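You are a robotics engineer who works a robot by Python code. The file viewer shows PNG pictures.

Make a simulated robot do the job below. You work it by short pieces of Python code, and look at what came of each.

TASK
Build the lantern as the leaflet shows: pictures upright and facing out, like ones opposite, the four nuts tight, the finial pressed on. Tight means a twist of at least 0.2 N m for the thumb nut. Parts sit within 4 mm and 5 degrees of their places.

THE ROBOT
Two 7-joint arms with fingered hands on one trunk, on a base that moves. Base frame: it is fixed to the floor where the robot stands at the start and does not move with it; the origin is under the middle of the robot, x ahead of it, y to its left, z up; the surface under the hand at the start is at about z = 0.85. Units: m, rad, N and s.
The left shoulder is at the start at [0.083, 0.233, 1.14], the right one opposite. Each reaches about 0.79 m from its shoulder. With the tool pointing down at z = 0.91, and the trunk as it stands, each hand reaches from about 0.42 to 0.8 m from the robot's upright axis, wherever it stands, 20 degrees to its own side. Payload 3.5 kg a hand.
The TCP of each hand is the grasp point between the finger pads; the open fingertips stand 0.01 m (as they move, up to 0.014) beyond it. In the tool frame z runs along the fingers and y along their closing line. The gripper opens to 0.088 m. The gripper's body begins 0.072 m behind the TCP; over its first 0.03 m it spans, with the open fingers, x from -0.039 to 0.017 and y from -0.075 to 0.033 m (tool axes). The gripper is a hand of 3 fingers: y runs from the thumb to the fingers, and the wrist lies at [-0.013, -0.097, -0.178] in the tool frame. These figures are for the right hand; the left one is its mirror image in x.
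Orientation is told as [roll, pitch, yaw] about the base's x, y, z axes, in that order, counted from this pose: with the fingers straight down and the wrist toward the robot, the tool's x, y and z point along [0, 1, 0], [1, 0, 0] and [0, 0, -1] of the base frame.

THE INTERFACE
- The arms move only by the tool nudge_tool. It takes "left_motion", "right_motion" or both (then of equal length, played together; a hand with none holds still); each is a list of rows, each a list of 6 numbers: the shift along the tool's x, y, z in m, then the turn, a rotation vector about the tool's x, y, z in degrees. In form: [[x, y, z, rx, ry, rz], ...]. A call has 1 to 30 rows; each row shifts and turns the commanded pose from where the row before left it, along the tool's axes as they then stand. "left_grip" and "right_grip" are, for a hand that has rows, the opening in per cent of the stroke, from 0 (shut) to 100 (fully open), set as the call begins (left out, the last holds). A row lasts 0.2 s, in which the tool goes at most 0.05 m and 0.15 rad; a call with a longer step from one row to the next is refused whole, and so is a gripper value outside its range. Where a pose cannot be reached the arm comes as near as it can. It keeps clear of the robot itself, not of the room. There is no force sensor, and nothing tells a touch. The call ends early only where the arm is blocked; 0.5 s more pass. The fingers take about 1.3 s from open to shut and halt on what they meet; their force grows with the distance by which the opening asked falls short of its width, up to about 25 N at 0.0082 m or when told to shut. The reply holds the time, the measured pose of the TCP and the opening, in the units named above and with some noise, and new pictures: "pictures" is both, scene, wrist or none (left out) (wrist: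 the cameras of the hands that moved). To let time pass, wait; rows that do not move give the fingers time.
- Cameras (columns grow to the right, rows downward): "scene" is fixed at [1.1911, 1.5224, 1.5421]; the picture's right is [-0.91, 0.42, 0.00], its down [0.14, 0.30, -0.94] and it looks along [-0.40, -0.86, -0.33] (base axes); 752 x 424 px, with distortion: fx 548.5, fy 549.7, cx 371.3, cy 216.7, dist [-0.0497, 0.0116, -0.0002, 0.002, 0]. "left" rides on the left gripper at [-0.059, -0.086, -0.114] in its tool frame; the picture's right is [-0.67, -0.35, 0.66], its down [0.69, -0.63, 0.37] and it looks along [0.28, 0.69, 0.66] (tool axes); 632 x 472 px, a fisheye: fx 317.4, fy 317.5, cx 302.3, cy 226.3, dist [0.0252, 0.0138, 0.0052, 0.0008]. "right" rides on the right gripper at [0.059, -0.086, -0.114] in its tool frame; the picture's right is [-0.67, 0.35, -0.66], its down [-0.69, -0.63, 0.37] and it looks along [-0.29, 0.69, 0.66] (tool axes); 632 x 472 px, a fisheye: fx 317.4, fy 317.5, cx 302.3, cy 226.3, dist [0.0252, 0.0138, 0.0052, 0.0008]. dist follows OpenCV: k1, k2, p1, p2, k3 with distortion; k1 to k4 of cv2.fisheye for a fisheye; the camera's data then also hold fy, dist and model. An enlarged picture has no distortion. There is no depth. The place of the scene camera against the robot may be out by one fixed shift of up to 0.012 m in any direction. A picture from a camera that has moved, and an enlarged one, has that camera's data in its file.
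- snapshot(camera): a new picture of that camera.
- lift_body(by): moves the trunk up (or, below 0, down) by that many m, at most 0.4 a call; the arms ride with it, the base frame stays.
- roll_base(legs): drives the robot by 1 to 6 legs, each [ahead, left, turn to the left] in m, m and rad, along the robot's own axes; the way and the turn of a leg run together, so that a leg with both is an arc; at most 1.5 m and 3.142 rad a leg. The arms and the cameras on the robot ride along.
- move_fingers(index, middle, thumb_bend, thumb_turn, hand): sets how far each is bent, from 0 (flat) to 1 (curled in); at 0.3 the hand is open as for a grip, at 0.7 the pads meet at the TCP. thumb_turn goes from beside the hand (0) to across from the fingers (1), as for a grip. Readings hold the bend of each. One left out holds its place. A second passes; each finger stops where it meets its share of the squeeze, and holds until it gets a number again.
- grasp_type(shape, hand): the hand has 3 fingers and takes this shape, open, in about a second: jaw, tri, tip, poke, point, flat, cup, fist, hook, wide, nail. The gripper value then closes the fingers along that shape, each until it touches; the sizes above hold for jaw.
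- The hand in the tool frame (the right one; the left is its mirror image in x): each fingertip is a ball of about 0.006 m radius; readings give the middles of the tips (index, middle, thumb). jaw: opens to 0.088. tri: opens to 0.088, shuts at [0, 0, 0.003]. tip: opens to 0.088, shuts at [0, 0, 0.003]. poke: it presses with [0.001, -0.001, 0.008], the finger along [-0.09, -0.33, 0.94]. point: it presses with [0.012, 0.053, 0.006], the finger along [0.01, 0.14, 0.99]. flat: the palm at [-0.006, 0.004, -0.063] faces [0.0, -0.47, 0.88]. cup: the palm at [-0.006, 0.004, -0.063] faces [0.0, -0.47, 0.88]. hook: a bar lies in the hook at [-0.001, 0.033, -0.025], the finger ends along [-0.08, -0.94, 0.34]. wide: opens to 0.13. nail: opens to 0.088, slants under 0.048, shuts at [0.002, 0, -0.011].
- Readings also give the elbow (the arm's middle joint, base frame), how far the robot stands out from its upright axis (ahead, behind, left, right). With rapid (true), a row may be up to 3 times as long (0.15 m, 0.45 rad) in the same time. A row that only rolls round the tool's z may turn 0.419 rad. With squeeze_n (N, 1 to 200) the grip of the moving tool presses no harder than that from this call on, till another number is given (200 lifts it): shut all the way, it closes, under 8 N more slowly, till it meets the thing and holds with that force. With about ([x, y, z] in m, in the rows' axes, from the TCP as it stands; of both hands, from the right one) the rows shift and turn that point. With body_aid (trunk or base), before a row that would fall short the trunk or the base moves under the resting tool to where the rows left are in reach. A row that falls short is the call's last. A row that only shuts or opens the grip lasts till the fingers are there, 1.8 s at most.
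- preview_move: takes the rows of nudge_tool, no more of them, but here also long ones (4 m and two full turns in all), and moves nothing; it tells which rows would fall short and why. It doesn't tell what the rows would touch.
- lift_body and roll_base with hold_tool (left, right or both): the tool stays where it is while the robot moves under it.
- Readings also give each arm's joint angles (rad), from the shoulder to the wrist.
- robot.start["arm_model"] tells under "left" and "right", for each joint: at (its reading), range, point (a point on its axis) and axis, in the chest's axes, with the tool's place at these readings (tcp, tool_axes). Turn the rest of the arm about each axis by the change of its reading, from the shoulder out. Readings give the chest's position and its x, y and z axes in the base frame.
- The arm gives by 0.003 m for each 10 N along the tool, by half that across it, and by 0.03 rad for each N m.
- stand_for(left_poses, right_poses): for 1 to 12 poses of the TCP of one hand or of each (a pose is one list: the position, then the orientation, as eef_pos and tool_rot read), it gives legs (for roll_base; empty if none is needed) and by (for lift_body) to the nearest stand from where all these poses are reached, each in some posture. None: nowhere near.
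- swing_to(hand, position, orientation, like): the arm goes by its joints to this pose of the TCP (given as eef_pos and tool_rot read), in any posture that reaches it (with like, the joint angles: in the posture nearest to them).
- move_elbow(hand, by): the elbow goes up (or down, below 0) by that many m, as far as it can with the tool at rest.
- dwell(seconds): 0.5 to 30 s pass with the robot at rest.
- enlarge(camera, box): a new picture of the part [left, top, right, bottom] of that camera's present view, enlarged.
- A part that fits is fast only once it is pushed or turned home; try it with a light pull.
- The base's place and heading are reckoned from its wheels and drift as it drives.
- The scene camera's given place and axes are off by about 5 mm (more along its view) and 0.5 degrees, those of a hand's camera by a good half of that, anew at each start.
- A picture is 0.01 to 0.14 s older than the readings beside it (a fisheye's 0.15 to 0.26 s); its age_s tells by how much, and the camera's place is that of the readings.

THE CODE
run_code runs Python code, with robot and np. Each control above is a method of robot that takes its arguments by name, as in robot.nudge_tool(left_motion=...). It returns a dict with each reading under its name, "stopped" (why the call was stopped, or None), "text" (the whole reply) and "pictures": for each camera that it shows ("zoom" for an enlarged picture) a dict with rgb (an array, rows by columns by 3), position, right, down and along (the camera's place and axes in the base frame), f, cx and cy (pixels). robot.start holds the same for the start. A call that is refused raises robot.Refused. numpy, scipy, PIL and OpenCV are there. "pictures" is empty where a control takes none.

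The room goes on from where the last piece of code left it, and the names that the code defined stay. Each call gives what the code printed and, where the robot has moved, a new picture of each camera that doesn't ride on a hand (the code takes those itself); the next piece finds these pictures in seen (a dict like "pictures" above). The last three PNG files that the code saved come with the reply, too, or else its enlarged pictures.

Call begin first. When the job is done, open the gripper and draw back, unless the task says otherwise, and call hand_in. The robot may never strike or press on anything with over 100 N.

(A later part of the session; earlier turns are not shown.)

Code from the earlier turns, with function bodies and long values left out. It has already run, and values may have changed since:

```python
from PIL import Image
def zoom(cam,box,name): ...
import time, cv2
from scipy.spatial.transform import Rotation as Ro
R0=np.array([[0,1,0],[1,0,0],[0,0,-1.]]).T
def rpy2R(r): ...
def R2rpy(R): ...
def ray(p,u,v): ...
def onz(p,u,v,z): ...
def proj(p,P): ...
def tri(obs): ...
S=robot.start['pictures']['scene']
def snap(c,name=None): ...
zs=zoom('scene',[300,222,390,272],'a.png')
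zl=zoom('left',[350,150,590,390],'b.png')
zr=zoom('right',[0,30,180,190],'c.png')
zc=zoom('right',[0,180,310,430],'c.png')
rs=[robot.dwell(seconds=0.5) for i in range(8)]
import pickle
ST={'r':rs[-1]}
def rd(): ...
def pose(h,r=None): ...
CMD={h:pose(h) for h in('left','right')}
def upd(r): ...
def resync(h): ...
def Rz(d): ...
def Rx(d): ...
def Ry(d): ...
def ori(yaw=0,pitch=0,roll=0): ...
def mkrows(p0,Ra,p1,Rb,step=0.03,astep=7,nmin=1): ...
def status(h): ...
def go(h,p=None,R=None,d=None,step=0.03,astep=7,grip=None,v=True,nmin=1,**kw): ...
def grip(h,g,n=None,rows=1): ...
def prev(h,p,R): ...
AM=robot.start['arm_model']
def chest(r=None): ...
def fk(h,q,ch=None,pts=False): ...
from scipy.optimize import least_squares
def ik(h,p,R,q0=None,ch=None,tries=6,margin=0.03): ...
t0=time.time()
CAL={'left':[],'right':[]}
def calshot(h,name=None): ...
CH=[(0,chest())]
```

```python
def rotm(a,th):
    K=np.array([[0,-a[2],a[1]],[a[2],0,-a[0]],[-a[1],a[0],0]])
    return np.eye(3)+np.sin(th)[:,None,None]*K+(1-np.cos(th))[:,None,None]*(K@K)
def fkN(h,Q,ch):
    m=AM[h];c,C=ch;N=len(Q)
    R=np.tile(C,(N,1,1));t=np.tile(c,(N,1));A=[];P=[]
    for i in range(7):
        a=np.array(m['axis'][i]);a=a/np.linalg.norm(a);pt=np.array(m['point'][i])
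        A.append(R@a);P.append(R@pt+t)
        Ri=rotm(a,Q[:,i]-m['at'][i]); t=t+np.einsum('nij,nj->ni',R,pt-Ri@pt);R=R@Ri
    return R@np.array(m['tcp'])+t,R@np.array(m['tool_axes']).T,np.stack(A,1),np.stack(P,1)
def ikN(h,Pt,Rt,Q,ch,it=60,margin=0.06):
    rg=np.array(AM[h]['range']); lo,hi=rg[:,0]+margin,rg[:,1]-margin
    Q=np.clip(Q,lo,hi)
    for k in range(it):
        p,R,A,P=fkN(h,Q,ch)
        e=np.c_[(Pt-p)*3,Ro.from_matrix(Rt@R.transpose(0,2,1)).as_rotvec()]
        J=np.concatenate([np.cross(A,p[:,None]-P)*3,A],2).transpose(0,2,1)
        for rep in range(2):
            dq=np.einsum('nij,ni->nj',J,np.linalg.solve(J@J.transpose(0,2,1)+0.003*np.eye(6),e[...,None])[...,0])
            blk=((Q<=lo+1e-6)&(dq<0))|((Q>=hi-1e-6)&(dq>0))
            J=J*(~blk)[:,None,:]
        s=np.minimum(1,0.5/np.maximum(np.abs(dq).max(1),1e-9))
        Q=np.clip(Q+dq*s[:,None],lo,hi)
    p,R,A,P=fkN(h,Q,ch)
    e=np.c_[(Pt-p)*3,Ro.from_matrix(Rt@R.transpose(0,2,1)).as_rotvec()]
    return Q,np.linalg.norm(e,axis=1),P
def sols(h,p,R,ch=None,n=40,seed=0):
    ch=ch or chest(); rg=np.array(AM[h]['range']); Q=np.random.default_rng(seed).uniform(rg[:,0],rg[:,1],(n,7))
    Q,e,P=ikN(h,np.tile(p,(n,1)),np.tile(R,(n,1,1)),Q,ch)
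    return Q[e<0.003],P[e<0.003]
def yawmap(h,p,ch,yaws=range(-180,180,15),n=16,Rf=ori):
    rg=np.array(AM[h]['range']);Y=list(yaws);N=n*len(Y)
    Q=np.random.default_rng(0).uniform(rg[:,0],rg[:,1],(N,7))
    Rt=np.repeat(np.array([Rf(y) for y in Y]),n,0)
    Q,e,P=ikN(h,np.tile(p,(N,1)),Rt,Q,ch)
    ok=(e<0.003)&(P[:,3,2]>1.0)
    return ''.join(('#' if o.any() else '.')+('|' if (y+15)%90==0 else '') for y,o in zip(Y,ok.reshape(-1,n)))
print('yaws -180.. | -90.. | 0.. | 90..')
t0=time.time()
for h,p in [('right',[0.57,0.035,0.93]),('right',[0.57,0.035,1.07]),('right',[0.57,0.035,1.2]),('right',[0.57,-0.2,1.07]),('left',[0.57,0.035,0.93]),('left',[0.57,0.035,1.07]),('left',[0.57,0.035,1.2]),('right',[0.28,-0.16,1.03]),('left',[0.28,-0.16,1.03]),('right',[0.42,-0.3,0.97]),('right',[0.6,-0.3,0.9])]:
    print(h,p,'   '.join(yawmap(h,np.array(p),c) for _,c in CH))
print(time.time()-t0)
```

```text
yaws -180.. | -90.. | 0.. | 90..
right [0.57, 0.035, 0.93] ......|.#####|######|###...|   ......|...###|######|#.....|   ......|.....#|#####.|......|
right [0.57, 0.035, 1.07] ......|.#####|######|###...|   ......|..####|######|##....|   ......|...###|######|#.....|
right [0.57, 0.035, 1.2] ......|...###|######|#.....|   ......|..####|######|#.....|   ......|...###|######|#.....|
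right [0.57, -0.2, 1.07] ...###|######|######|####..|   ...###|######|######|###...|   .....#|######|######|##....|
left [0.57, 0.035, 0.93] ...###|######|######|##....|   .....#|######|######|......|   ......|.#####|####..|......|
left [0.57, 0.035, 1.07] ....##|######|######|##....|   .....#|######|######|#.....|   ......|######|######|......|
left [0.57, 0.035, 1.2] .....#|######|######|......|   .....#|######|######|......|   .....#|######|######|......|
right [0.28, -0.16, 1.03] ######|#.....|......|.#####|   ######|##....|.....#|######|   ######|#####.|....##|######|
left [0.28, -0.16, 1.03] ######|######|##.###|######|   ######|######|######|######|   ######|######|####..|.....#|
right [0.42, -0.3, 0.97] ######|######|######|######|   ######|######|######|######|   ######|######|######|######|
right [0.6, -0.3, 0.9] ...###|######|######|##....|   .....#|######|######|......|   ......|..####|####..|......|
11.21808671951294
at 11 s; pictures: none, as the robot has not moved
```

```python
r=upd(robot.lift_body(by=-0.1)); resync('left');resync('right')
print(status('left'),status('right'))
for p,R in [([0.55,0.10,1.22],ori(-40)),([0.52,0.15,1.2],ori(-80)),([0.50,0.12,1.2],ori(-60,15,10)),([0.55,0.2,1.2],ori(0,0,15)),([0.52,0.22,1.22],ori(45)),([0.5,0.1,1.22],ori(20,15,-10))]:
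    t=prev('left',p,R)
    if t.startswith('every'):
        go('left',p,R); calshot('left'); print(rd()['left_joint angles'],rd()['left_elbow'],rd()['chest position'])
    else: print(t[:200])
def mosaic(ims,name,cols=3,s=0.5):
    ims=[cv2.resize(i,None,fx=s,fy=s,interpolation=cv2.INTER_AREA) for i in ims]
    H=max(i.shape[0] for i in ims);W=max(i.shape[1] for i in ims)
    rows=int(np.ceil(len(ims)/cols));M=np.zeros((H*rows,W*cols,3),np.uint8)
    for k,i in enumerate(ims): M[k//cols*H:k//cols*H+i.shape[0],k%cols*W:k%cols*W+i.shape[1]]=i
    Image.fromarray(M).save(name)
mosaic([p['rgb'] for p in CAL['left'][3:]],'a.png',3,0.6)
```

```text
left pos [0.5136 0.0829 1.2275] rpy [0.1 0.1 0.1] err_mm [0. 0. 0.] aerr [0. 0. 0.] w 0.0877 right pos [ 0.3717 -0.2849  1.3075] rpy [ 0.   0.  -0.1] err_mm [0. 0. 0.] aerr [0. 0. 0.] w 0.0876
left pos [0.548  0.1026 1.2202] rpy [  0.1  -0.2 -40.1] err_mm [-2.   2.6  0.2] aerr [-0.  -0.2 -0.1] w 0.0877
[1.702, 0.998, -1.131, 1.553, 2.037, -1.405, 0.681] [0.3, 0.3863, 1.3219] [-0.0083, -0.0003, 1.227]
left pos [0.5186 0.151  1.2018] rpy [  0.3  -0.1 -80.4] err_mm [-1.4  1.   1.8] aerr [-0.1 -0.3 -0.4] w 0.0877
[1.501, 1.028, -0.92, 1.429, 2.51, -1.663, -0.124] [0.29, 0.4107, 1.2816] [-0.0082, -0.0006, 1.2274]
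left pos [0.498  0.1199 1.2002] rpy [ 10.1  15.1 -59.8] err_mm [-2.  -0.1  0.2] aerr [ 0.1 -0.   0.2] w 0.0877
[1.728, 0.998, -1.152, 1.648, 2.211, -1.672, 0.445] [0.2978, 0.3813, 1.3315] [-0.0078, 0.0006, 1.2262]
left pos [0.5478 0.2022 1.2011] rpy [14.8 -0.1 -0.1] err_mm [-2.2  2.2  1.1] aerr [-0.2 -0.1 -0.1] w 0.0877
[1.861, 1.096, -1.419, 1.735, 1.806, -1.747, 1.506] [0.2804, 0.3973, 1.3592] [-0.0079, 0.0007, 1.2262]
left pos [0.5178 0.2208 1.2209] rpy [-0.2  0.  45.1] err_mm [-2.2  0.8  0.9] aerr [-0.2 -0.2  0.1] w 0.0877
[2.096, 1.101, -1.667, 1.738, 2.122, -1.997, 2.429] [0.2559, 0.3854, 1.4044] [-0.0081, 0.0006, 1.2262]
left pos [0.4979 0.1002 1.2188] rpy [-9.9 15.2 19.8] err_mm [-2.1  0.2 -1.2] aerr [ 0.1  0.2 -0.2] w 0.0877
[1.972, 1.005, -1.424, 1.693, 2.19, -1.731, 2.075] [0.2853, 0.3688, 1.3863] [-0.008, 0.0004, 1.2262]
at 26 s; pictures: scene, a.png
```

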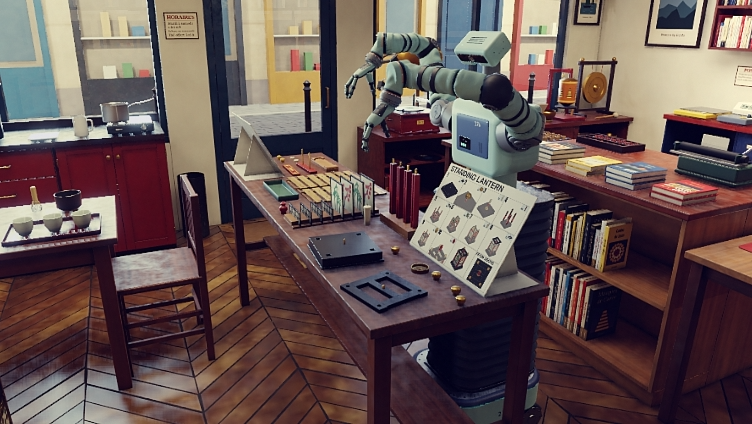

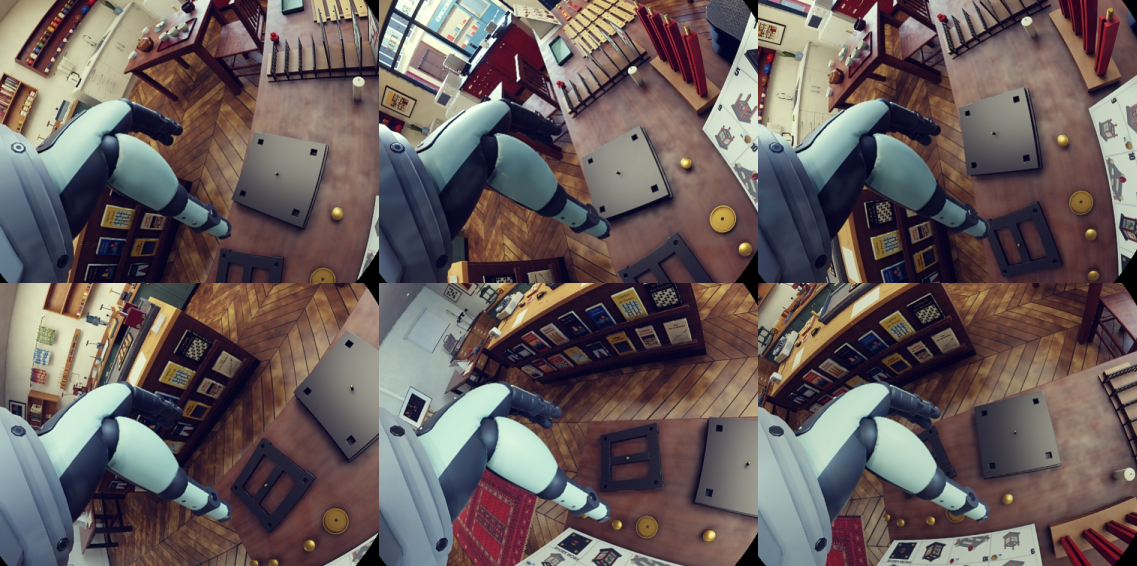

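```python
def swing(h,p,R,like=None):
    a=dict(hand=h,position=[float(x) for x in p],orientation=[float(x) for x in R2rpy(R)])
    if like is not None: a['like']=[float(x) for x in like]
    r=upd(robot.swing_to(**a))
    if r['stopped']: print('STOPPED',r['stopped']); resync(h)
    else: CMD[h]=(np.array(p,float),R)
    print(status(h),r[h+'_joint angles'],r[h+'_elbow'])
    return not r['stopped']
go('left',[0.5,0.35,1.25],ori(-30)); calshot('left')
swing('right',[0.5,-0.2,1.25],ori(0),like=[1.86,1.0,-1.2,1.8,1.99,-1.8,1.8]); calshot('right')
for p,R in [([0.55,-0.10,1.22],ori(40)),([0.52,-0.1,1.2],ori(80)),([0.50,-0.12,1.2],ori(60,15,-10)),([0.55,-0.05,1.2],ori(10,0,-15)),([0.52,-0.1,1.22],ori(-35)),([0.45,-0.2,1.22],ori(-20,15,10)),([0.45,-0.25,1.22],ori(70,10,0))]:
    t=prev('right',p,R)
    if t.startswith('every'):
        go('right',p,R); calshot('right'); print(rd()['right_joint angles'],rd()['right_elbow'])
    else: print(t[:200])
mosaic([p['rgb'] for p in CAL['right'][3:]],'a.png',3,0.6)
```

```text
left pos [0.4996 0.3508 1.2515] rpy [ -0.3  -0.2 -30. ] err_mm [-0.4  0.8  1.5] aerr [-0.4 -0.   0. ] w 0.0877
right pos [ 0.4995 -0.1997  1.2503] rpy [-0.1  0.1  0.2] err_mm [-0.5  0.3  0.3] aerr [-0.1  0.1  0.2] w 0.0878 [1.724, 1.251, -1.075, 1.868, 1.988, -1.817, 1.587] [0.2437, -0.439, 1.3454]
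right pos [ 0.5493 -0.0978  1.2189] rpy [-0.1 -0.1 39.9] err_mm [-0.7  2.2 -1.1] aerr [-0.1 -0.1 -0.1] w 0.0878
[1.567, 0.916, -0.908, 1.548, 1.965, -1.583, 0.761] [0.3117, -0.3759, 1.2894]
right pos [ 0.5206 -0.1003  1.1999] rpy [-0.1 -0.1 79.9] err_mm [ 0.6 -0.3 -0.1] aerr [ 0.  -0.1 -0.1] w 0.0878
[1.454, 0.845, -0.756, 1.412, 2.363, -1.763, 0.051] [0.3218, -0.3713, 1.259]
right pos [ 0.4997 -0.1195  1.2007] rpy [-10.3  14.8  59.9] err_mm [-0.3  0.5  0.7] aerr [ 0.  -0.3 -0. ] w 0.0878
[1.614, 0.941, -0.972, 1.646, 2.176, -1.824, 0.525] [0.3104, -0.3807, 1.304]
right pos [ 0.5492 -0.0497  1.1993] rpy [-15.1   0.1  10.3] err_mm [-0.8  0.3 -0.7] aerr [-0.1  0.   0.3] w 0.0878
[1.855, 0.709, -1.29, 1.552, 1.791, -1.855, 1.557] [0.3291, -0.2973, 1.3458]
right pos [ 0.5186 -0.1002  1.2192] rpy [  0.2   0.1 -35.2] err_mm [-1.4 -0.2 -0.8] aerr [ 0.3 -0.  -0.2] w 0.0878
[2.082, 0.822, -1.555, 1.63, 2.142, -2.023, 2.468] [0.2974, -0.3117, 1.4039]
right pos [ 0.4495 -0.2001  1.2204] rpy [ 10.1  14.8 -19.9] err_mm [-0.5 -0.1  0.4] aerr [ 0.1 -0.2  0.1] w 0.0878
[1.855, 1.361, -1.295, 1.967, 2.234, -1.791, 2.018] [0.2179, -0.4527, 1.3653]
right pos [ 0.4508 -0.2497  1.2214] rpy [ 0.1  9.8 70.4] err_mm [0.8 0.3 1.4] aerr [0.2 0.  0.4] w 0.0878
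[1.477, 1.356, -0.89, 1.693, 2.604, -1.824, 0.12] [0.2243, -0.4768, 1.3045]
at 50 s; pictures: scene, a.png
```

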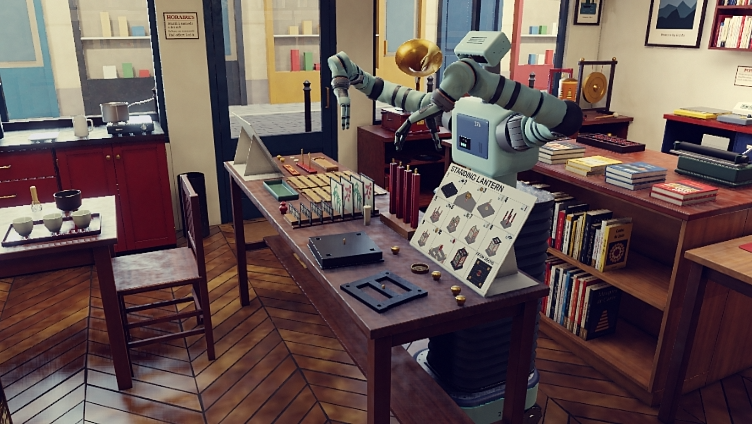

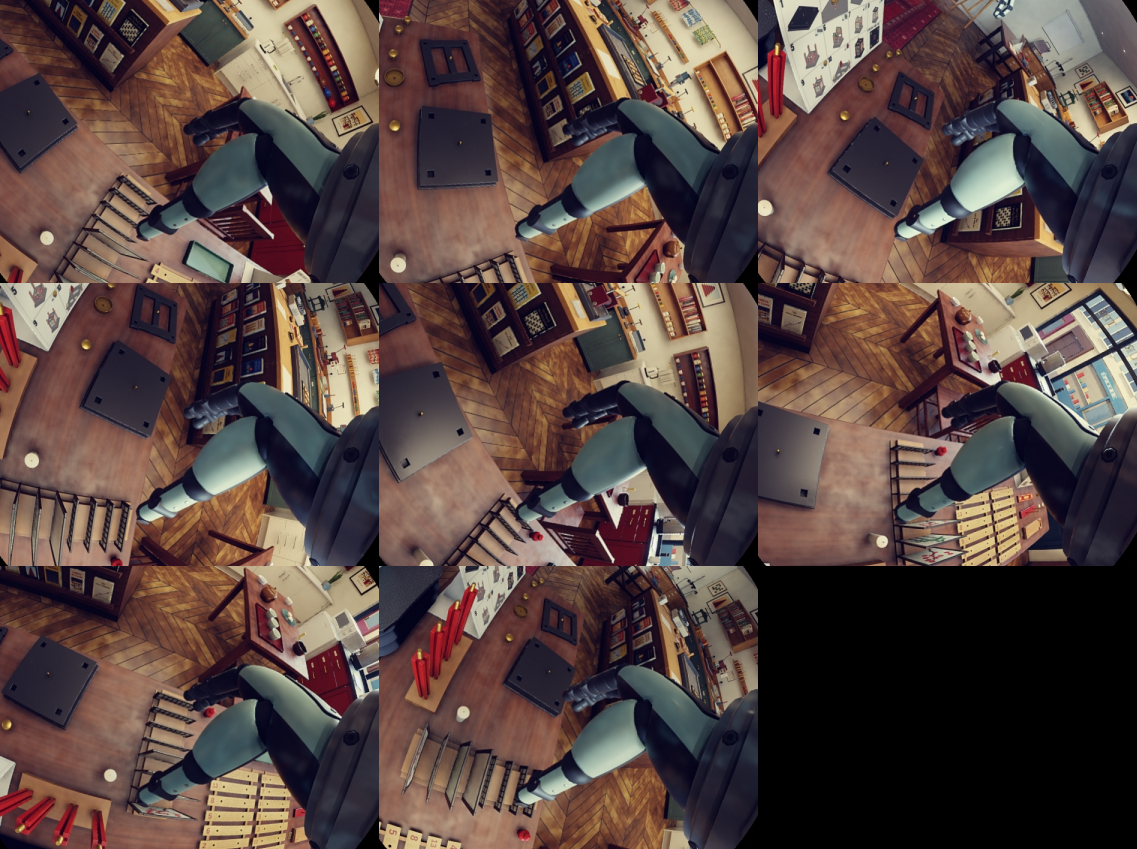

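```python
pickle.dump(CAL,open('cal.pkl','wb'))
sift=cv2.SIFT_create(nfeatures=5000,contrastThreshold=0.015)
def camrays(p,uv):
    x=(uv[:,0]-p['cx'])/p['f'];y=(uv[:,1]-p['cy'])/p.get('fy',p['f'])
    td=np.hypot(x,y);k=p['dist'];th=td.copy()
    for i in range(10):
        th-=(th*(1+k[0]*th**2+k[1]*th**4+k[2]*th**6+k[3]*th**8)-td)/(1+3*k[0]*th**2+5*k[1]*th**4+7*k[2]*th**6+9*k[3]*th**8)
    return np.c_[np.sin(th)*x/td,np.sin(th)*y/td,np.cos(th)]
def camR(p):
    M=np.array([p['right'],p['down'],p['along']]).T; U,_,V=np.linalg.svd(M); return U@V
V=[]
for hi,h in enumerate(('left','right')):
    for p in CAL[h]:
        g=cv2.cvtColor(p['rgb'],cv2.COLOR_RGB2GRAY); g=cv2.createCLAHE(2,(6,6)).apply(g)
        m=np.full(g.shape,255,np.uint8)
        poly=np.array([[0,200],[60,235],[170,155],[230,160],[315,205],[300,260],[395,370],[380,405],[130,320],[130,472],[0,472]]) if h=='left' else np.array([[632,190],[560,245],[450,155],[390,160],[300,205],[310,270],[220,375],[235,405],[490,320],[495,472],[632,472]])
        cv2.fillPoly(m,[poly],0)
        k,d=sift.detectAndCompute(g,m); uv=np.array([a.pt for a in k])-0.25
        V.append(dict(h=hi,R=camR(p),t=np.array(p['position']),r=camrays(p,uv),d=d,uv=uv))
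bf=cv2.BFMatcher()
PA=[]
for i in range(len(V)):
    for j in range(i):
        a,b=V[i],V[j]; bl=b['t']-a['t']
        if np.linalg.norm(bl)<0.03: continue
        ms=[m for m,n in bf.knnMatch(a['d'],b['d'],2) if m.distance<0.72*n.distance]
        if len(ms)<8: continue
        ia=np.array([m.queryIdx for m in ms]);ib=np.array([m.trainIdx for m in ms])
        wa=a['r'][ia]@a['R'].T;wb=b['r'][ib]@b['R'].T
        n=np.cross(bl,wa);n/=np.linalg.norm(n,axis=1)[:,None]
        ok=np.abs((n*wb).sum(1))<0.03
        if ok.sum()>=8: PA.append((i,j,ia[ok],ib[ok]))
print(len(PA),sum(len(p[2]) for p in PA))
def epi(x,full=False):
    Rs=[];ts=[]
    for k,v in enumerate(V):
        c=x[6*v['h']:6*v['h']+6]; R=v['R']@Ro.from_rotvec(c[:3]).as_matrix(); t=v['t']+v['R']@c[3:]
        if full: e=x[12+6*k:18+6*k]; R=Ro.from_rotvec(e[:3]).as_matrix()@R; t=t+e[3:]
        Rs.append(R);ts.append(t)
    out=[]
    for i,j,ia,ib in PA:
        wa=V[i]['r'][ia]@Rs[i].T;wb=V[j]['r'][ib]@Rs[j].T;bl=ts[j]-ts[i]
        na=np.cross(bl,wa);nb=np.cross(bl,wb)
        out.append((na*wb).sum(1)/np.sqrt((na**2).sum(1)+(nb**2).sum(1))*317)
    return np.concatenate(out)
print('before',np.median(np.abs(epi(np.zeros(12)))))
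s=least_squares(epi,np.zeros(12),loss='cauchy',f_scale=0.4,x_scale=1e-3)
print(np.median(np.abs(s.fun)),np.degrees(s.x.reshape(2,6)[:,:3]),s.x.reshape(2,6)[:,3:]*1000)
def epif(x): return np.r_[epi(x,True),(x[12:].reshape(-1,6)/np.array([.001]*3+[.0005]*3)).ravel()*0.4]
s2=least_squares(epif,np.r_[s.x,np.zeros(6*len(V))],loss='cauchy',f_scale=0.5,x_scale=1e-3,max_nfev=15)
print(np.median(np.abs(s2.fun)),np.degrees(s2.x[:12].reshape(2,6)[:,:3]),s2.x[:12].reshape(2,6)[:,3:]*1000)
print((s2.x[12:].reshape(-1,6)*1000).round(1))
```

```text
209 40485
before 0.6122422452271153
0.24802777558575512 [[-0.2414  0.2287 -0.2261]
 [-0.394   0.1308  0.1166]] [[-0.1891  0.9262  7.101 ]
 [-2.7569  0.2049  7.8821]]
0.15369619967623535 [[-0.2247  0.163  -0.2164]
 [-0.3391  0.1521  0.112 ]] [[-0.3078  0.1112  4.5356]
 [-1.7842  0.3566  5.6381]]
[[ 0.3 -0.7 -0.1 -0.8  0.  -0.1]
 [ 0.3  0.3  0.3 -0.   0.  -0.3]
 [ 0.4 -0.2 -0.2  0.2 -0.5 -0.5]
 [-0.1  0.  -0.2  1.3 -0.9 -0.1]
 [-0.1  0.5 -1.5 -0.3  0.3  0.2]
 [-0.3 -0.5  1.7 -0.  -1.4  0.1]
 [ 0.1 -0.7  1.6  0.1 -0.7  1.4]
 [-0.5 -0.3  0.  -1.1  0.5  0.2]
 [-0.5  0.1 -0.7 -1.2  0.1  0.4]
 [ 0.6  0.9 -0.1  0.2  0.4 -0.3]
 [ 1.  -0.2 -1.  -1.1  0.6 -0.3]
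 [ 1.8 -0.9  1.  -0.9  0.6  0.2]
 [-0.2  0.6  0.1  0.3  0.1  0.7]
 [ 0.1 -0.4 -0.8 -0.3 -0.4  1. ]
 [-0.8  0.5 -0.7  0.3  0.3  0.1]
 [ 0.5  0.6  1.2  0.  -0.2 -0.7]
 [-0.9 -2.2 -2.6  0.1 -0.4 -0.8]
 [ 0.2 -1.  -0.1  0.3 -0.2 -0.5]
 [ 0.3  0.5  0.5 -0.1 -1.3 -0.1]
 [-1.5  1.   0.7  1.3  0.2  0.3]
 [ 0.6  0.   1.5  0.3  0.2  1.4]]
at 50 s; pictures: none, as the robot has not moved
```

```python
from PIL import ImageDraw
HC={'left':s2.x[:6].copy(),'right':s2.x[6:12].copy(),'scene':np.zeros(6)}
def fix(p,c):
    q=dict(p); q['cam']=c
    if 'raw' not in q: q['raw']=(camR(p),np.array(p['position'],float))
    R,t=q['raw']; x=HC[c]; R2=R@Ro.from_rotvec(x[:3]).as_matrix()
    q['position']=t+R@x[3:]; q['right'],q['down'],q['along']=R2.T
    return q
def save(a,name): Image.fromarray(a).save(name)
def snap(c,name=None):
    p=fix(robot.snapshot(camera=c)['pictures'][c],c)
    if name: save(p['rgb'],name)
    if c!='scene': p['pose']=pose(c)
    return p
def zoom(cam,box,name=None):
    p=fix(robot.enlarge(camera=cam,box=[int(round(b)) for b in box])['pictures']['zoom'],cam)
    if cam!='scene': p['pose']=pose(cam)
    if name: save(p['rgb'],name)
    return p
def ortho(p,c,size,px=600,name=None,grid=0.01,ax=((0,-1,0),(-1,0,0)),gain=1.0):
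    # image right = ax[0], image down = ax[1]
    g=(np.arange(px)-px/2)*size/px; U,W=np.meshgrid(g,g)
    P=np.array(c)+U[...,None]*np.array(ax[0])+W[...,None]*np.array(ax[1])
    uv=proj(p,P.reshape(-1,3)).reshape(px,px,2).astype(np.float32)
    im=cv2.remap(p['rgb'],uv[...,0],uv[...,1],cv2.INTER_CUBIC)
    if gain!=1: im=(255*(im/255.)**(1/gain)).astype(np.uint8)
    if name: save(im,name)
    return im
CL=[fix(p,'left') for p in CAL['left']];CR=[fix(p,'right') for p in CAL['right']]
mosaic([ortho(p,[0.57,0.036,0.893],0.24,400,gain=1.5) for p in (CL[3],CL[4],CL[8],CR[4],CR[5],CR[10])],'a.png',3,1)
mosaic([ortho(p,[0.45,0.25,0.86],0.6,600) for p in (CL[7],CL[9])],'b.png',2,1)
mosaic([ortho(p,[0.45,-0.2,0.86],0.6,600) for p in (CL[4],CR[10])],'c.png',2,1)
```

```text
at 50 s; pictures: a.png, b.png, c.png
```

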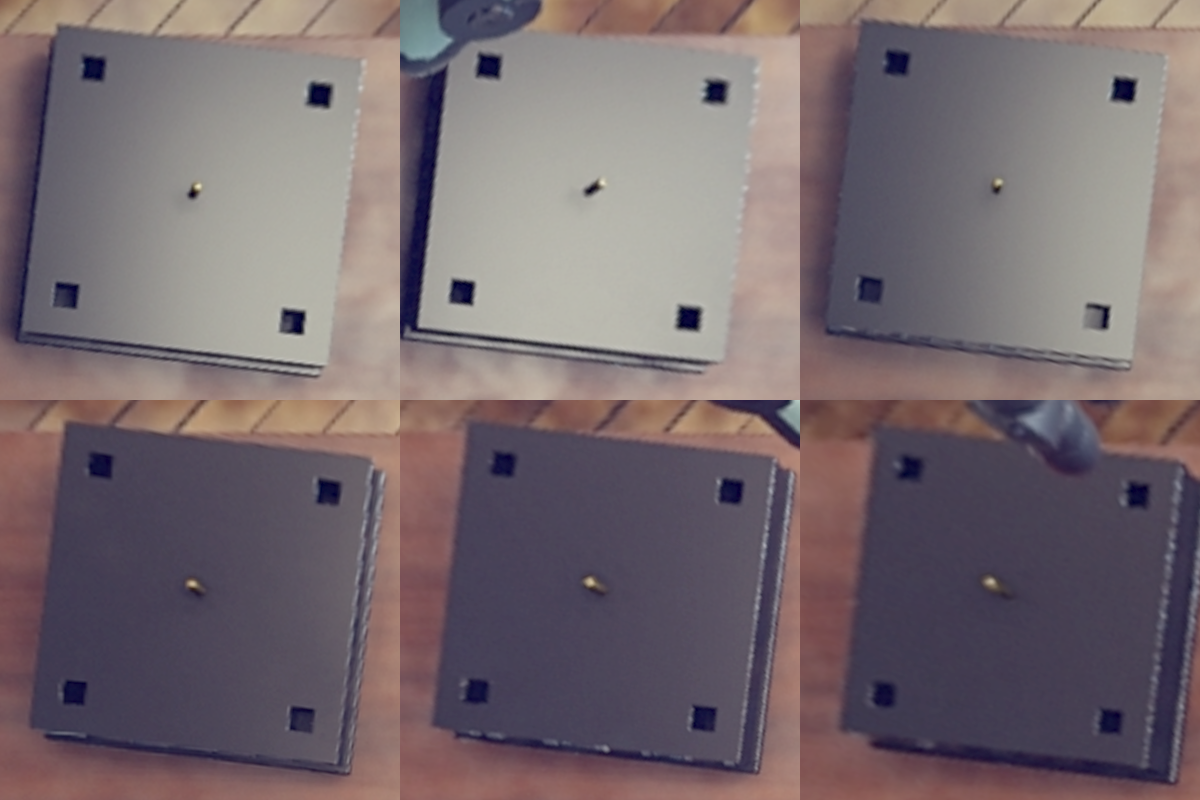

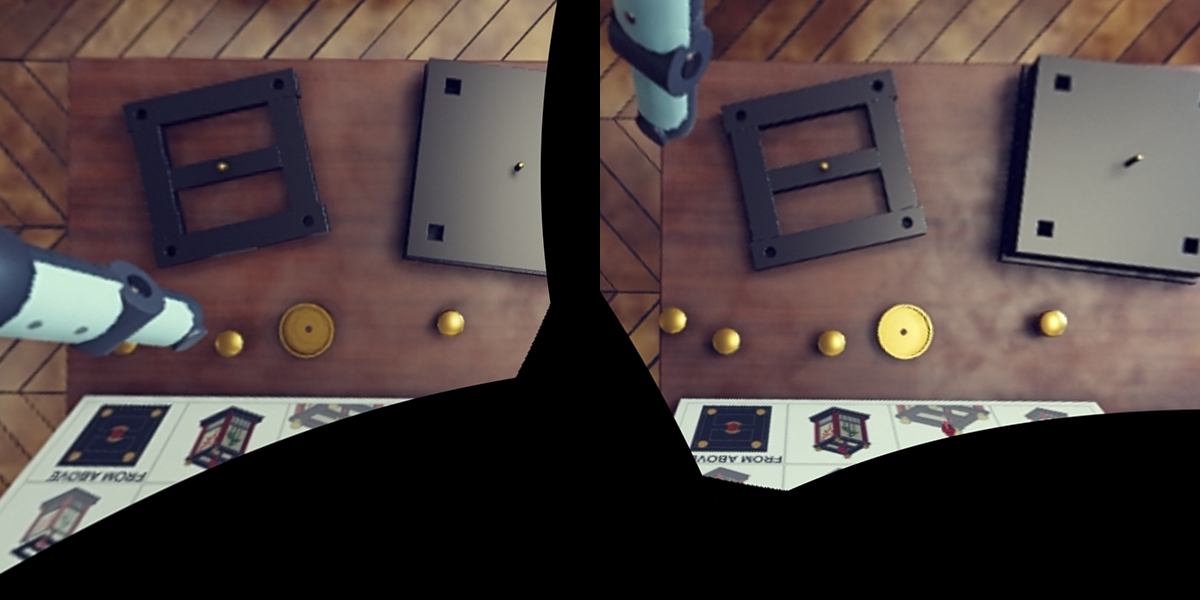

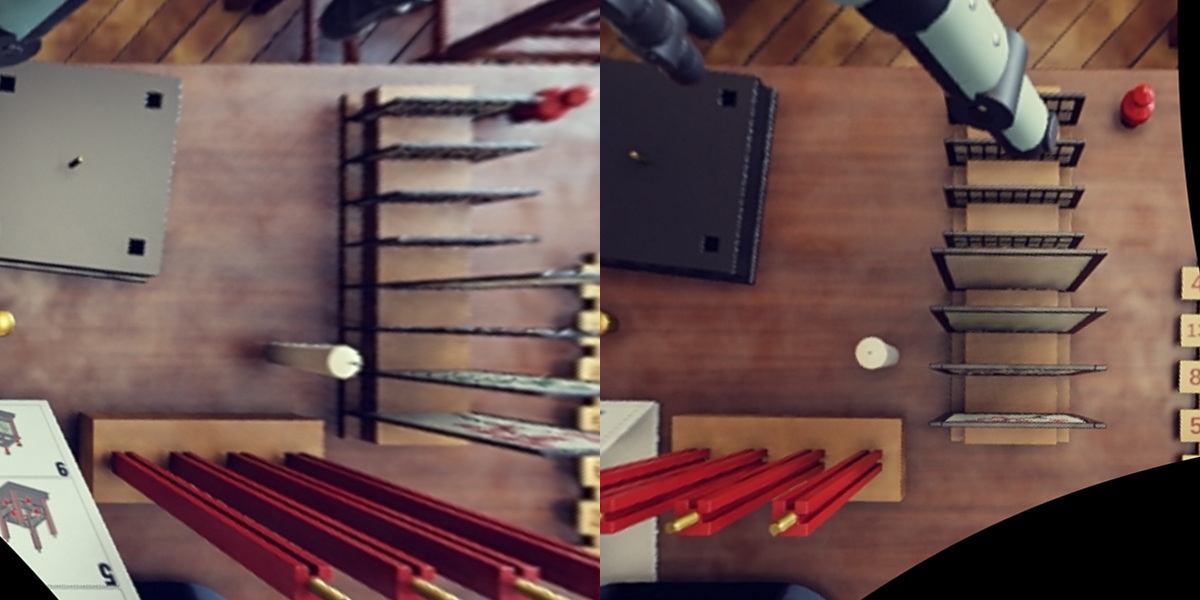

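```python
from scipy.ndimage import map_coordinates,gaussian_filter
def sq(c,a,b=None):
    b=b or a; c=np.array(c,float); P=[c+[a,b,0],c+[-a,b,0],c+[-a,-b,0],c+[a,-b,0]]
    return [(P[i],P[(i+1)%4]) for i in range(4)]
def xf(E,R,t): return [(R@np.array(a,float)+t,R@np.array(b,float)+t) for a,b in E]
def samples(E,n=6):
    s=(np.arange(n)+.5)/n*0.8+0.1
    A=np.array([e[0] for e in E]);B=np.array([e[1] for e in E])
    P=(A[:,None]+(B-A)[:,None]*s[None,:,None]).reshape(-1,3); D=np.repeat((B-A)/np.linalg.norm(B-A,axis=1)[:,None],n,0)
    return P,D
def imf(p):
    if 'imf' not in p: p['imf']=gaussian_filter(np.sqrt(p['rgb'].astype(np.float32)+8),(0.7,0.7,0))
    return p['imf']
def findedges(p,P,D,w,thr=0.25):
    uv=proj(p,P); t=proj(p,P+D*1e-4)-uv; t/=np.linalg.norm(t,axis=1)[:,None]+1e-12; n=np.c_[-t[:,1],t[:,0]]
    s=np.arange(-w-1,w+1.01,0.25); I=imf(p); acc=0
    for o in(-1,0,1):
        q=uv[:,None]+t[:,None]*o+n[:,None]*s[None,:,None]
        acc=acc+np.stack([map_coordinates(I[...,c],[q[...,1],q[...,0]],order=1,mode='nearest') for c in range(3)],-1)/3
    g=np.linalg.norm(acc[:,4:]-acc[:,:-4],axis=2); ss=s[2:-2]
    k=(g*np.exp(-0.5*(ss/(w*1.2))**2)).argmax(1); H,W=I.shape[:2]
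    ok=(g[np.arange(len(k)),k]>thr)&(k>0)&(k<len(ss)-1)&(uv[:,0]>3)&(uv[:,1]>3)&(uv[:,0]<W-3)&(uv[:,1]<H-3)
    return uv+n*ss[k][:,None],n,ok
def efit(model,x0,views,ws=(4,2.5,1.5),n=6,prior=None,camf=None,v=True):
    x=np.array(x0,float);x0=x.copy()
    for w in ws:
        M=[]
        for i,p in enumerate(views):
            pp=camf(x,i,p) if camf else p
            imf(p); pp['imf']=p['imf']
            M.append(findedges(pp,*samples(model(x,pp),n),w))
        def res(x):
            o=[]
            for i,(p,(q,nn,ok)) in enumerate(zip(views,M)):
                pp=camf(x,i,p) if camf else p
                o.append((((proj(pp,samples(model(x,pp),n)[0])-q)*nn).sum(1))[ok])
            if prior is not None: o.append((x-x0)/np.array(prior))
            return np.concatenate(o)
        s=least_squares(res,x,loss='soft_l1',f_scale=0.5,x_scale='jac',max_nfev=20); x=s.x
    if v: print('fit',x,'n',len(s.fun),'med',np.median(np.abs(s.fun)).round(2))
    return x
def draw(p,E,name=None,col=(0,255,0),im=None,pts=()):
    im=(p['rgb'] if im is None else im).copy()
    for a,b in E:
        uv=proj(p,np.linspace(a,b,8)); 
        if np.abs(uv).max()<5000: cv2.polylines(im,[(uv*16).astype(np.int32)],False,col,1,cv2.LINE_AA,4)
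    for P in pts:
        u=proj(p,P)[0]; cv2.drawMarker(im,(int(round(u[0])),int(round(u[1]))),(255,0,255),cv2.MARKER_CROSS,9,1)
    if name: save(im,name)
    return im
def basem(x,p=None):
    E=sq([0,0,0],x[4])
    for i in(1,-1):
        for j in(1,-1): E+=sq([i*x[5],j*x[5],0],x[6])
    return xf(E,Rz(x[3]),x[:3])
vs=[CL[i] for i in (0,1,2,3,4,5,6,8,9)]+[CR[i] for i in (0,1,2,4,5,6,9,10)]
xb=efit(basem,[0.577,0.038,0.896,-6.8,0.092,0.0685,0.007],vs,ws=(4,3,2,1.5))
for hh in ('left','right'): efit(basem,xb,[p for p in vs if p['cam']==hh],ws=(2,1.5))
for p in vs:
    efit(lambda x,p:basem(np.r_[x[:2],xb[2],x[2],xb[4:]]),[xb[0],xb[1],xb[3]],[p],ws=(2,1.5))
mosaic([draw(p,basem(xb)) for p in (CL[3],CR[5])],'a.png',2,1)
```

```text
fit [ 0.5777  0.0382  0.8827 -6.7446  0.0952  0.0701  0.007 ] n 2003 med 0.25
fit [ 0.5781  0.0379  0.8812 -6.726   0.0953  0.0703  0.0071] n 1045 med 0.26
fit [ 0.5782  0.0388  0.8818 -6.755   0.0957  0.0703  0.007 ] n 958 med 0.25
fit [ 0.5781  0.0376 -6.734 ] n 120 med 0.18
fit [ 0.5778  0.0372 -6.8033] n 120 med 0.13
fit [ 0.5775  0.0378 -6.749 ] n 120 med 0.12
fit [ 0.5762  0.0387 -6.7855] n 120 med 0.14
fit [ 0.5782  0.0384 -6.6628] n 117 med 0.07
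fit [ 0.5768  0.039  -6.8049] n 120 med 0.18
fit [ 0.5765  0.0384 -6.7643] n 88 med 0.19
fit [ 0.5787  0.0378 -6.7412] n 120 med 0.24
fit [ 0.5777  0.0381 -6.7796] n 120 med 0.01
fit [ 0.5789  0.038  -6.6628] n 120 med 0.2
fit [ 0.5782  0.0362 -6.804 ] n 120 med 0.09
fit [ 0.578   0.0383 -6.7312] n 120 med 0.22
fit [ 0.5777  0.0385 -6.7475] n 120 med 0.25
fit [ 0.5783  0.0387 -6.802 ] n 120 med 0.19
fit [ 0.5767  0.0398 -6.6254] n 119 med 0.14
fit [ 0.5774  0.0388 -6.8319] n 119 med 0.19
fit [ 0.5779  0.0368 -6.8184] n 120 med 0.2
at 50 s; pictures: a.png
```

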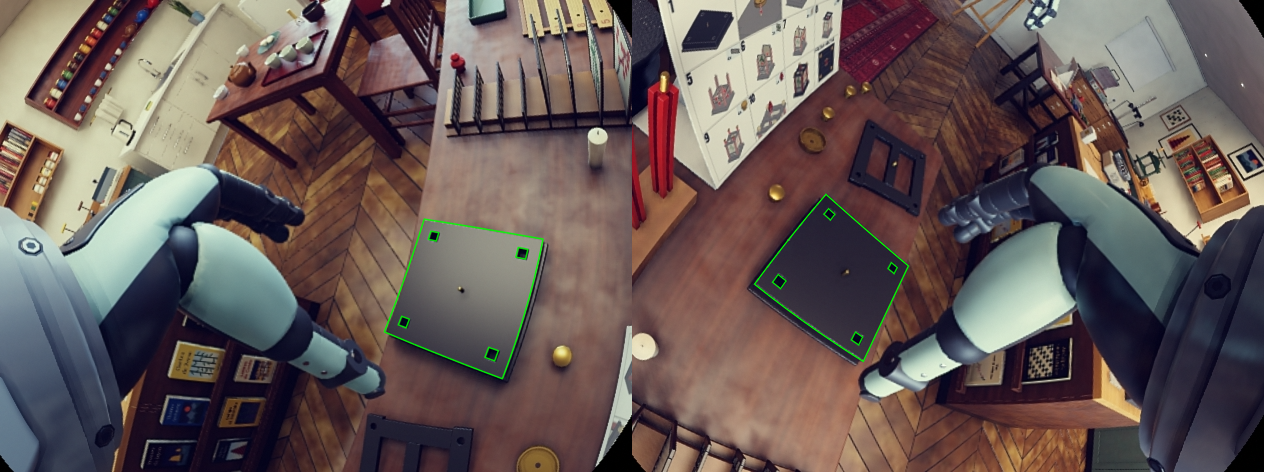

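```python
def zoomat(cam,P,half,name=None,ref=None):
    # enlarge around 3D point P, half = half size in raw px
    ref=ref or (fix(S,'scene') if cam=='scene' else snap(cam))
    u,v=proj(ref,P)[0]; H,W=ref['rgb'].shape[:2]
    hx=half*(752/424 if cam=='scene' else 1); hy=half
    u=np.clip(u,hx,W-hx);v=np.clip(v,hy,H-hy)
    return zoom(cam,[u-hx,v-hy,u+hx,v+hy],name)
go('right',[0.42,-0.16,1.2],ori(85,10,0)); calshot('right')
p=snap('right','a.png')
zp1=zoomat('right',[0.285,-0.15,1.0],110,'b.png')
zs2=zoomat('scene',[0.285,-0.15,0.98],48,'c.png')
```

```text
right pos [ 0.4187 -0.1614  1.1998] rpy [ 0.2 10.  85.4] err_mm [-1.3 -1.4 -0.2] aerr [-0.   0.2  0.3] w 0.0878
at 52 s; pictures: scene, a.png, b.png, c.png
```

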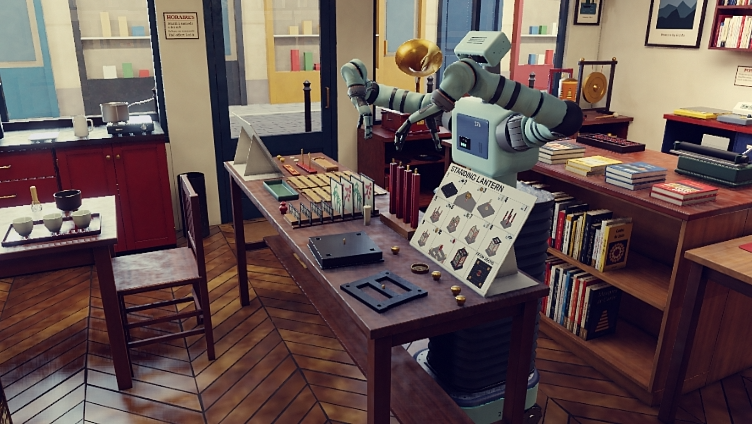

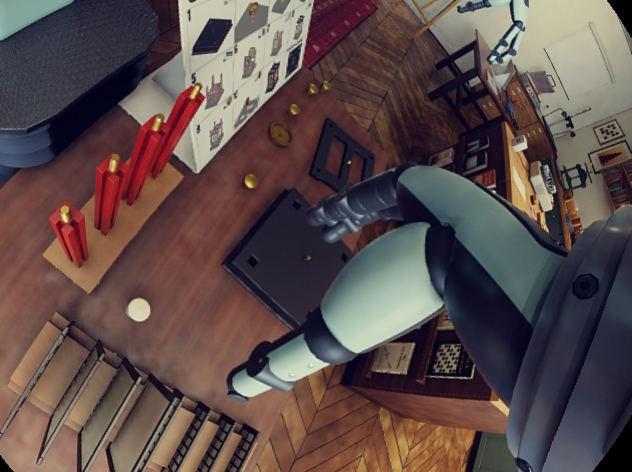

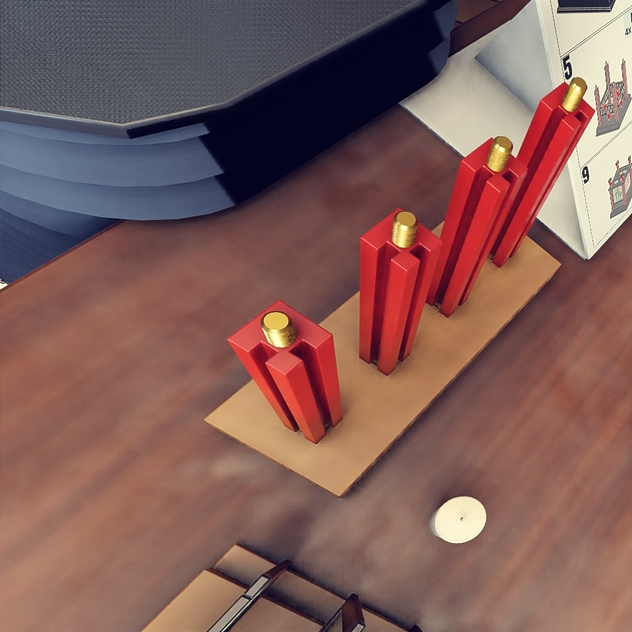

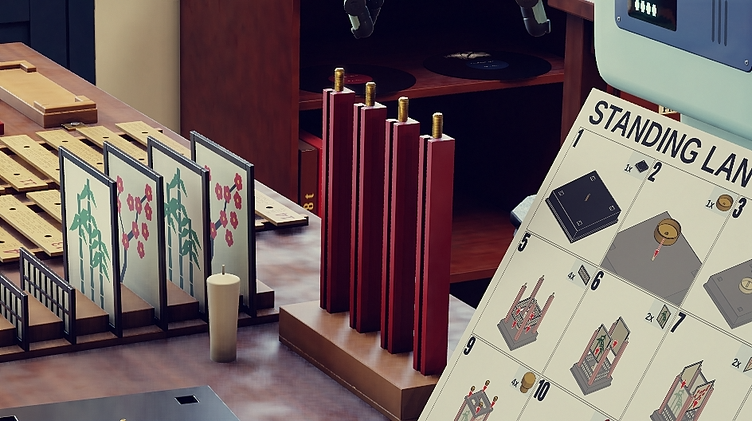

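```python
go('right',[0.42,0.0,1.2],ori(100,0,0)); calshot('right')
zp2=zoomat('right',[0.285,-0.13,1.0],130,'a.png')
go('left',[0.52,0.2,1.2],ori(-90,0,0)); calshot('left')
zp3=zoomat('left',[0.3,-0.13,1.0],80,'b.png')
pl=snap('left','c.png')
```

```text
right pos [0.4191 0.0001 1.2005] rpy [  0.2   0.1 100. ] err_mm [-0.9  0.1  0.5] aerr [-0.2  0.2  0. ] w 0.0878
left pos [0.5183 0.1996 1.2   ] rpy [ -0.2  -0.3 -90. ] err_mm [-1.7 -0.4  0. ] aerr [-0.3  0.2  0. ] w 0.0877
at 57 s; pictures: scene, a.png, b.png, c.png
```

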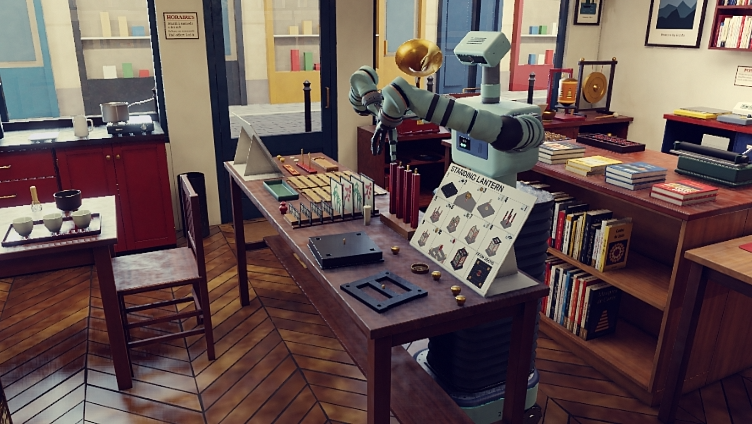

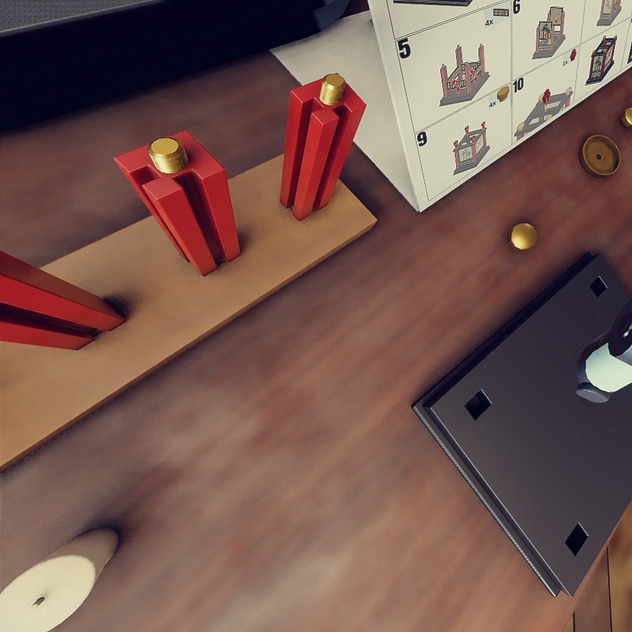

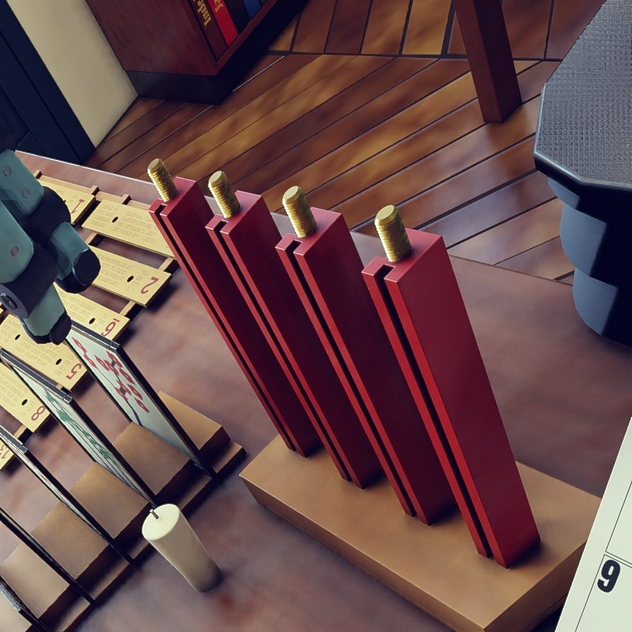

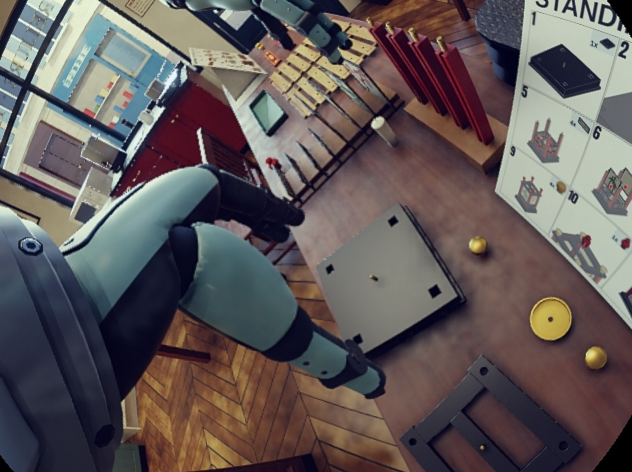

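```python
zcf=fix(zc,'right')
T={}
T['s1']=tri([(zp1,276,321),(zp3,154,163),(zcf,103,277)])
T['s2']=tri([(zp1,406,218),(zp3,216,176)])
T['s3']=tri([(zp1,504,143),(zp2,164,148),(zp3,291,192)])
T['s4']=tri([(zp1,579,83),(zp2,335,80),(zp3,386,212)])
T['p4c++']=tri([(zp2,367,106),(zp3,397,283),(zp1,595,113)])
T['p4c+-']=tri([(zp2,322,124),(zp3,362,271),(zp1,574,131)])
T['p4b++']=tri([(zp2,328,205),(zp3,505,568),(zp1,525,237)])
T['rack++']=tri([(zp2,377,221),(zp1,561,263),(zp3,483,630)])
T['rack+-']=tri([(zp1,341,496),(zp3,239,474),(zcf,259,294)])
T['candle']=tri([(zp1,463,519),(zp2,41,597),(zp3,159,519),(zcf,313,205)])
T['leaf_b']=tri([(zp1,588,260),(zp2,421,211),(pl,497,193)])
for k,v in T.items(): print(k,v)
zs3=zoom('scene',[395,150,560,305],'a.png')
go('right',[0.48,-0.25,1.22],ori(60,0,0))
```

```text
s1 (array([ 0.2931, -0.1752,  1.0854]), [0.0006, 0.001, 0.001])
s2 (array([ 0.2935, -0.1186,  1.0862]), [0.0004, 0.0004])
s3 (array([ 0.2944, -0.0648,  1.0864]), [0.0013, 0.0016, 0.0011])
s4 (array([ 0.2947, -0.0089,  1.0864]), [0.0008, 0.0008, 0.0006])
p4c++ (array([0.3053, 0.0006, 1.0675]), [0.0007, 0.0008, 0.0008])
p4c+- (array([ 0.3048, -0.0189,  1.0681]), [0.0013, 0.0009, 0.0015])
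p4b++ (array([0.3066, 0.0041, 0.8889]), [0.0069, 0.0023, 0.0062])
rack++ (array([0.3359, 0.0176, 0.8775]), [0.002, 0.0012, 0.0012])
rack+- (array([ 0.3332, -0.2037,  0.8755]), [0.0021, 0.002, 0.0017])
candle (array([ 0.3955, -0.1841,  0.9175]), [0.0017, 0.0015, 0.0027, 0.0011])
leaf_b (array([0.3481, 0.0548, 0.8476]), [0.0017, 0.0011, 0.0027])
right pos [ 0.4789 -0.2523  1.2217] rpy [-0.1 -0.1 60. ] err_mm [-1.1 -2.3  1.7] aerr [-0.  -0.1  0. ] w 0.0878
at 59 s; pictures: scene, a.png
```

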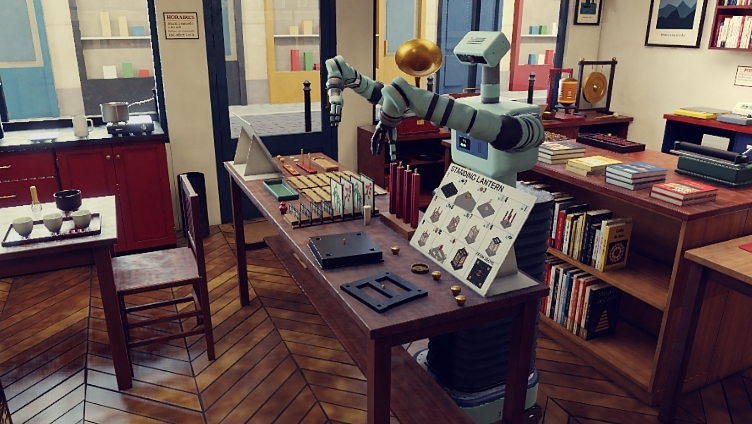

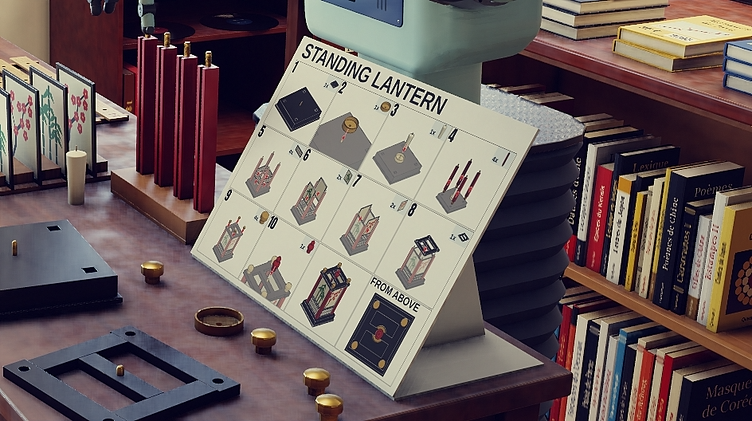

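```python
B=dict(c=np.array([0.5777,0.0382,0.8827]),yaw=-6.75)
def bp(x,y,z=0): return B['c']+Rz(B['yaw'])@np.array([x,y,z],float)
cor=[(zs,150,142,bp(.07,-.07)),(zs,492,103,bp(-.07,-.07)),(zs,239,276,bp(.07,.07)),(zs,603,232,bp(-.07,.07)),(zs,75,128,bp(.095,-.095)),(zs,532,76,bp(-.095,-.095)),(zs,689,249,bp(-.095,.095)),(zs,189,312,bp(.095,.095)),
(zs2,339,69,T['s1'][0]),(zs2,370,83,T['s2'][0]),(zs2,403,98,T['s3'][0]),(zs2,438,114,T['s4'][0]),(zs2,223,279,T['candle'][0]),(zs3,190,253,T['leaf_b'][0])]
def f(x):
    HC['scene']=x
    return np.r_[np.concatenate([(proj(fix(p,'scene'),P)[0]-[u,v])/p['f']*1600 for p,u,v,P in cor]),x/np.array([.01]*3+[.012]*3)]
s=least_squares(f,np.zeros(6),x_scale=1e-3); print(s.fun.round(1),np.degrees(s.x[:3]),s.x[3:]); HC['scene']=s.x
zs,zs2,zs3=[fix(p,'scene') for p in (zs,zs2,zs3)]
print('pin',tri([(zs,371,141),(fix(zl,'left'),179,261),(fix(zr,'right'),370,330)]), tri([(zs,371,188),(zs,371,188.01)])[0] if 0 else onz(zs,371.5,186,0.8827))
o,d=ray(zs3,305,37);print('leaf top a',o+d*(0.055-o[1])/d[1])
print('leaf b2',onz(zs3,393,398,0.847))
yy=onz(zs3,393,398,0.847)[1];o,d=ray(zs3,539,129);print('leaf top b',o+d*(yy-o[1])/d[1])
print('base bottom',[ (lambda o,d:o+d*(bp(.1,.1)[1]-o[1])/d[1])(*ray(zs,181,400))])
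go('left',[0.5,0.25,1.05],ori(-80,0,0))
pl=snap('left','a.png'); zc1=zoomat('left',[0.42,0.245,0.855],55,'b.png')
zs4=zoomat('scene',[0.42,0.245,0.855],35,'c.png')
```

```text
[ 0.1  0.3 -0.1 -0.5  0.   0.5  0.1 -0.8 -0.4  0.1  0.  -0.8 -0.  -1.  -0.1  0.2 -0.2  0.3  0.6  0.3 -0.5 -0.  -0.4 -0.  -0.7 -1.4  1.5  2.7 -0.4
  0.3  0.2  0.6  0.3 -1.5] [-0.2205  0.1509  0.1011] [ 0.0067  0.004  -0.0177]
pin (array([0.5777, 0.0374, 0.9008]), [0.0005, 0.0007, 0.0012]) [0.5779 0.0388 0.8827]
leaf top a [0.1963 0.055  1.1093]
leaf b2 [0.3485 0.4701 0.847 ]
leaf top b [0.195  0.4701 1.1083]
base bottom [array([0.6888, 0.1258, 0.8513])]
left pos [0.5013 0.2483 1.0492] rpy [ -0.5  -0.2 -80.3] err_mm [ 1.3 -1.7 -0.8] aerr [-0.3  0.4 -0.3] w 0.0877
at 61 s; pictures: scene, a.png, b.png, c.png
```

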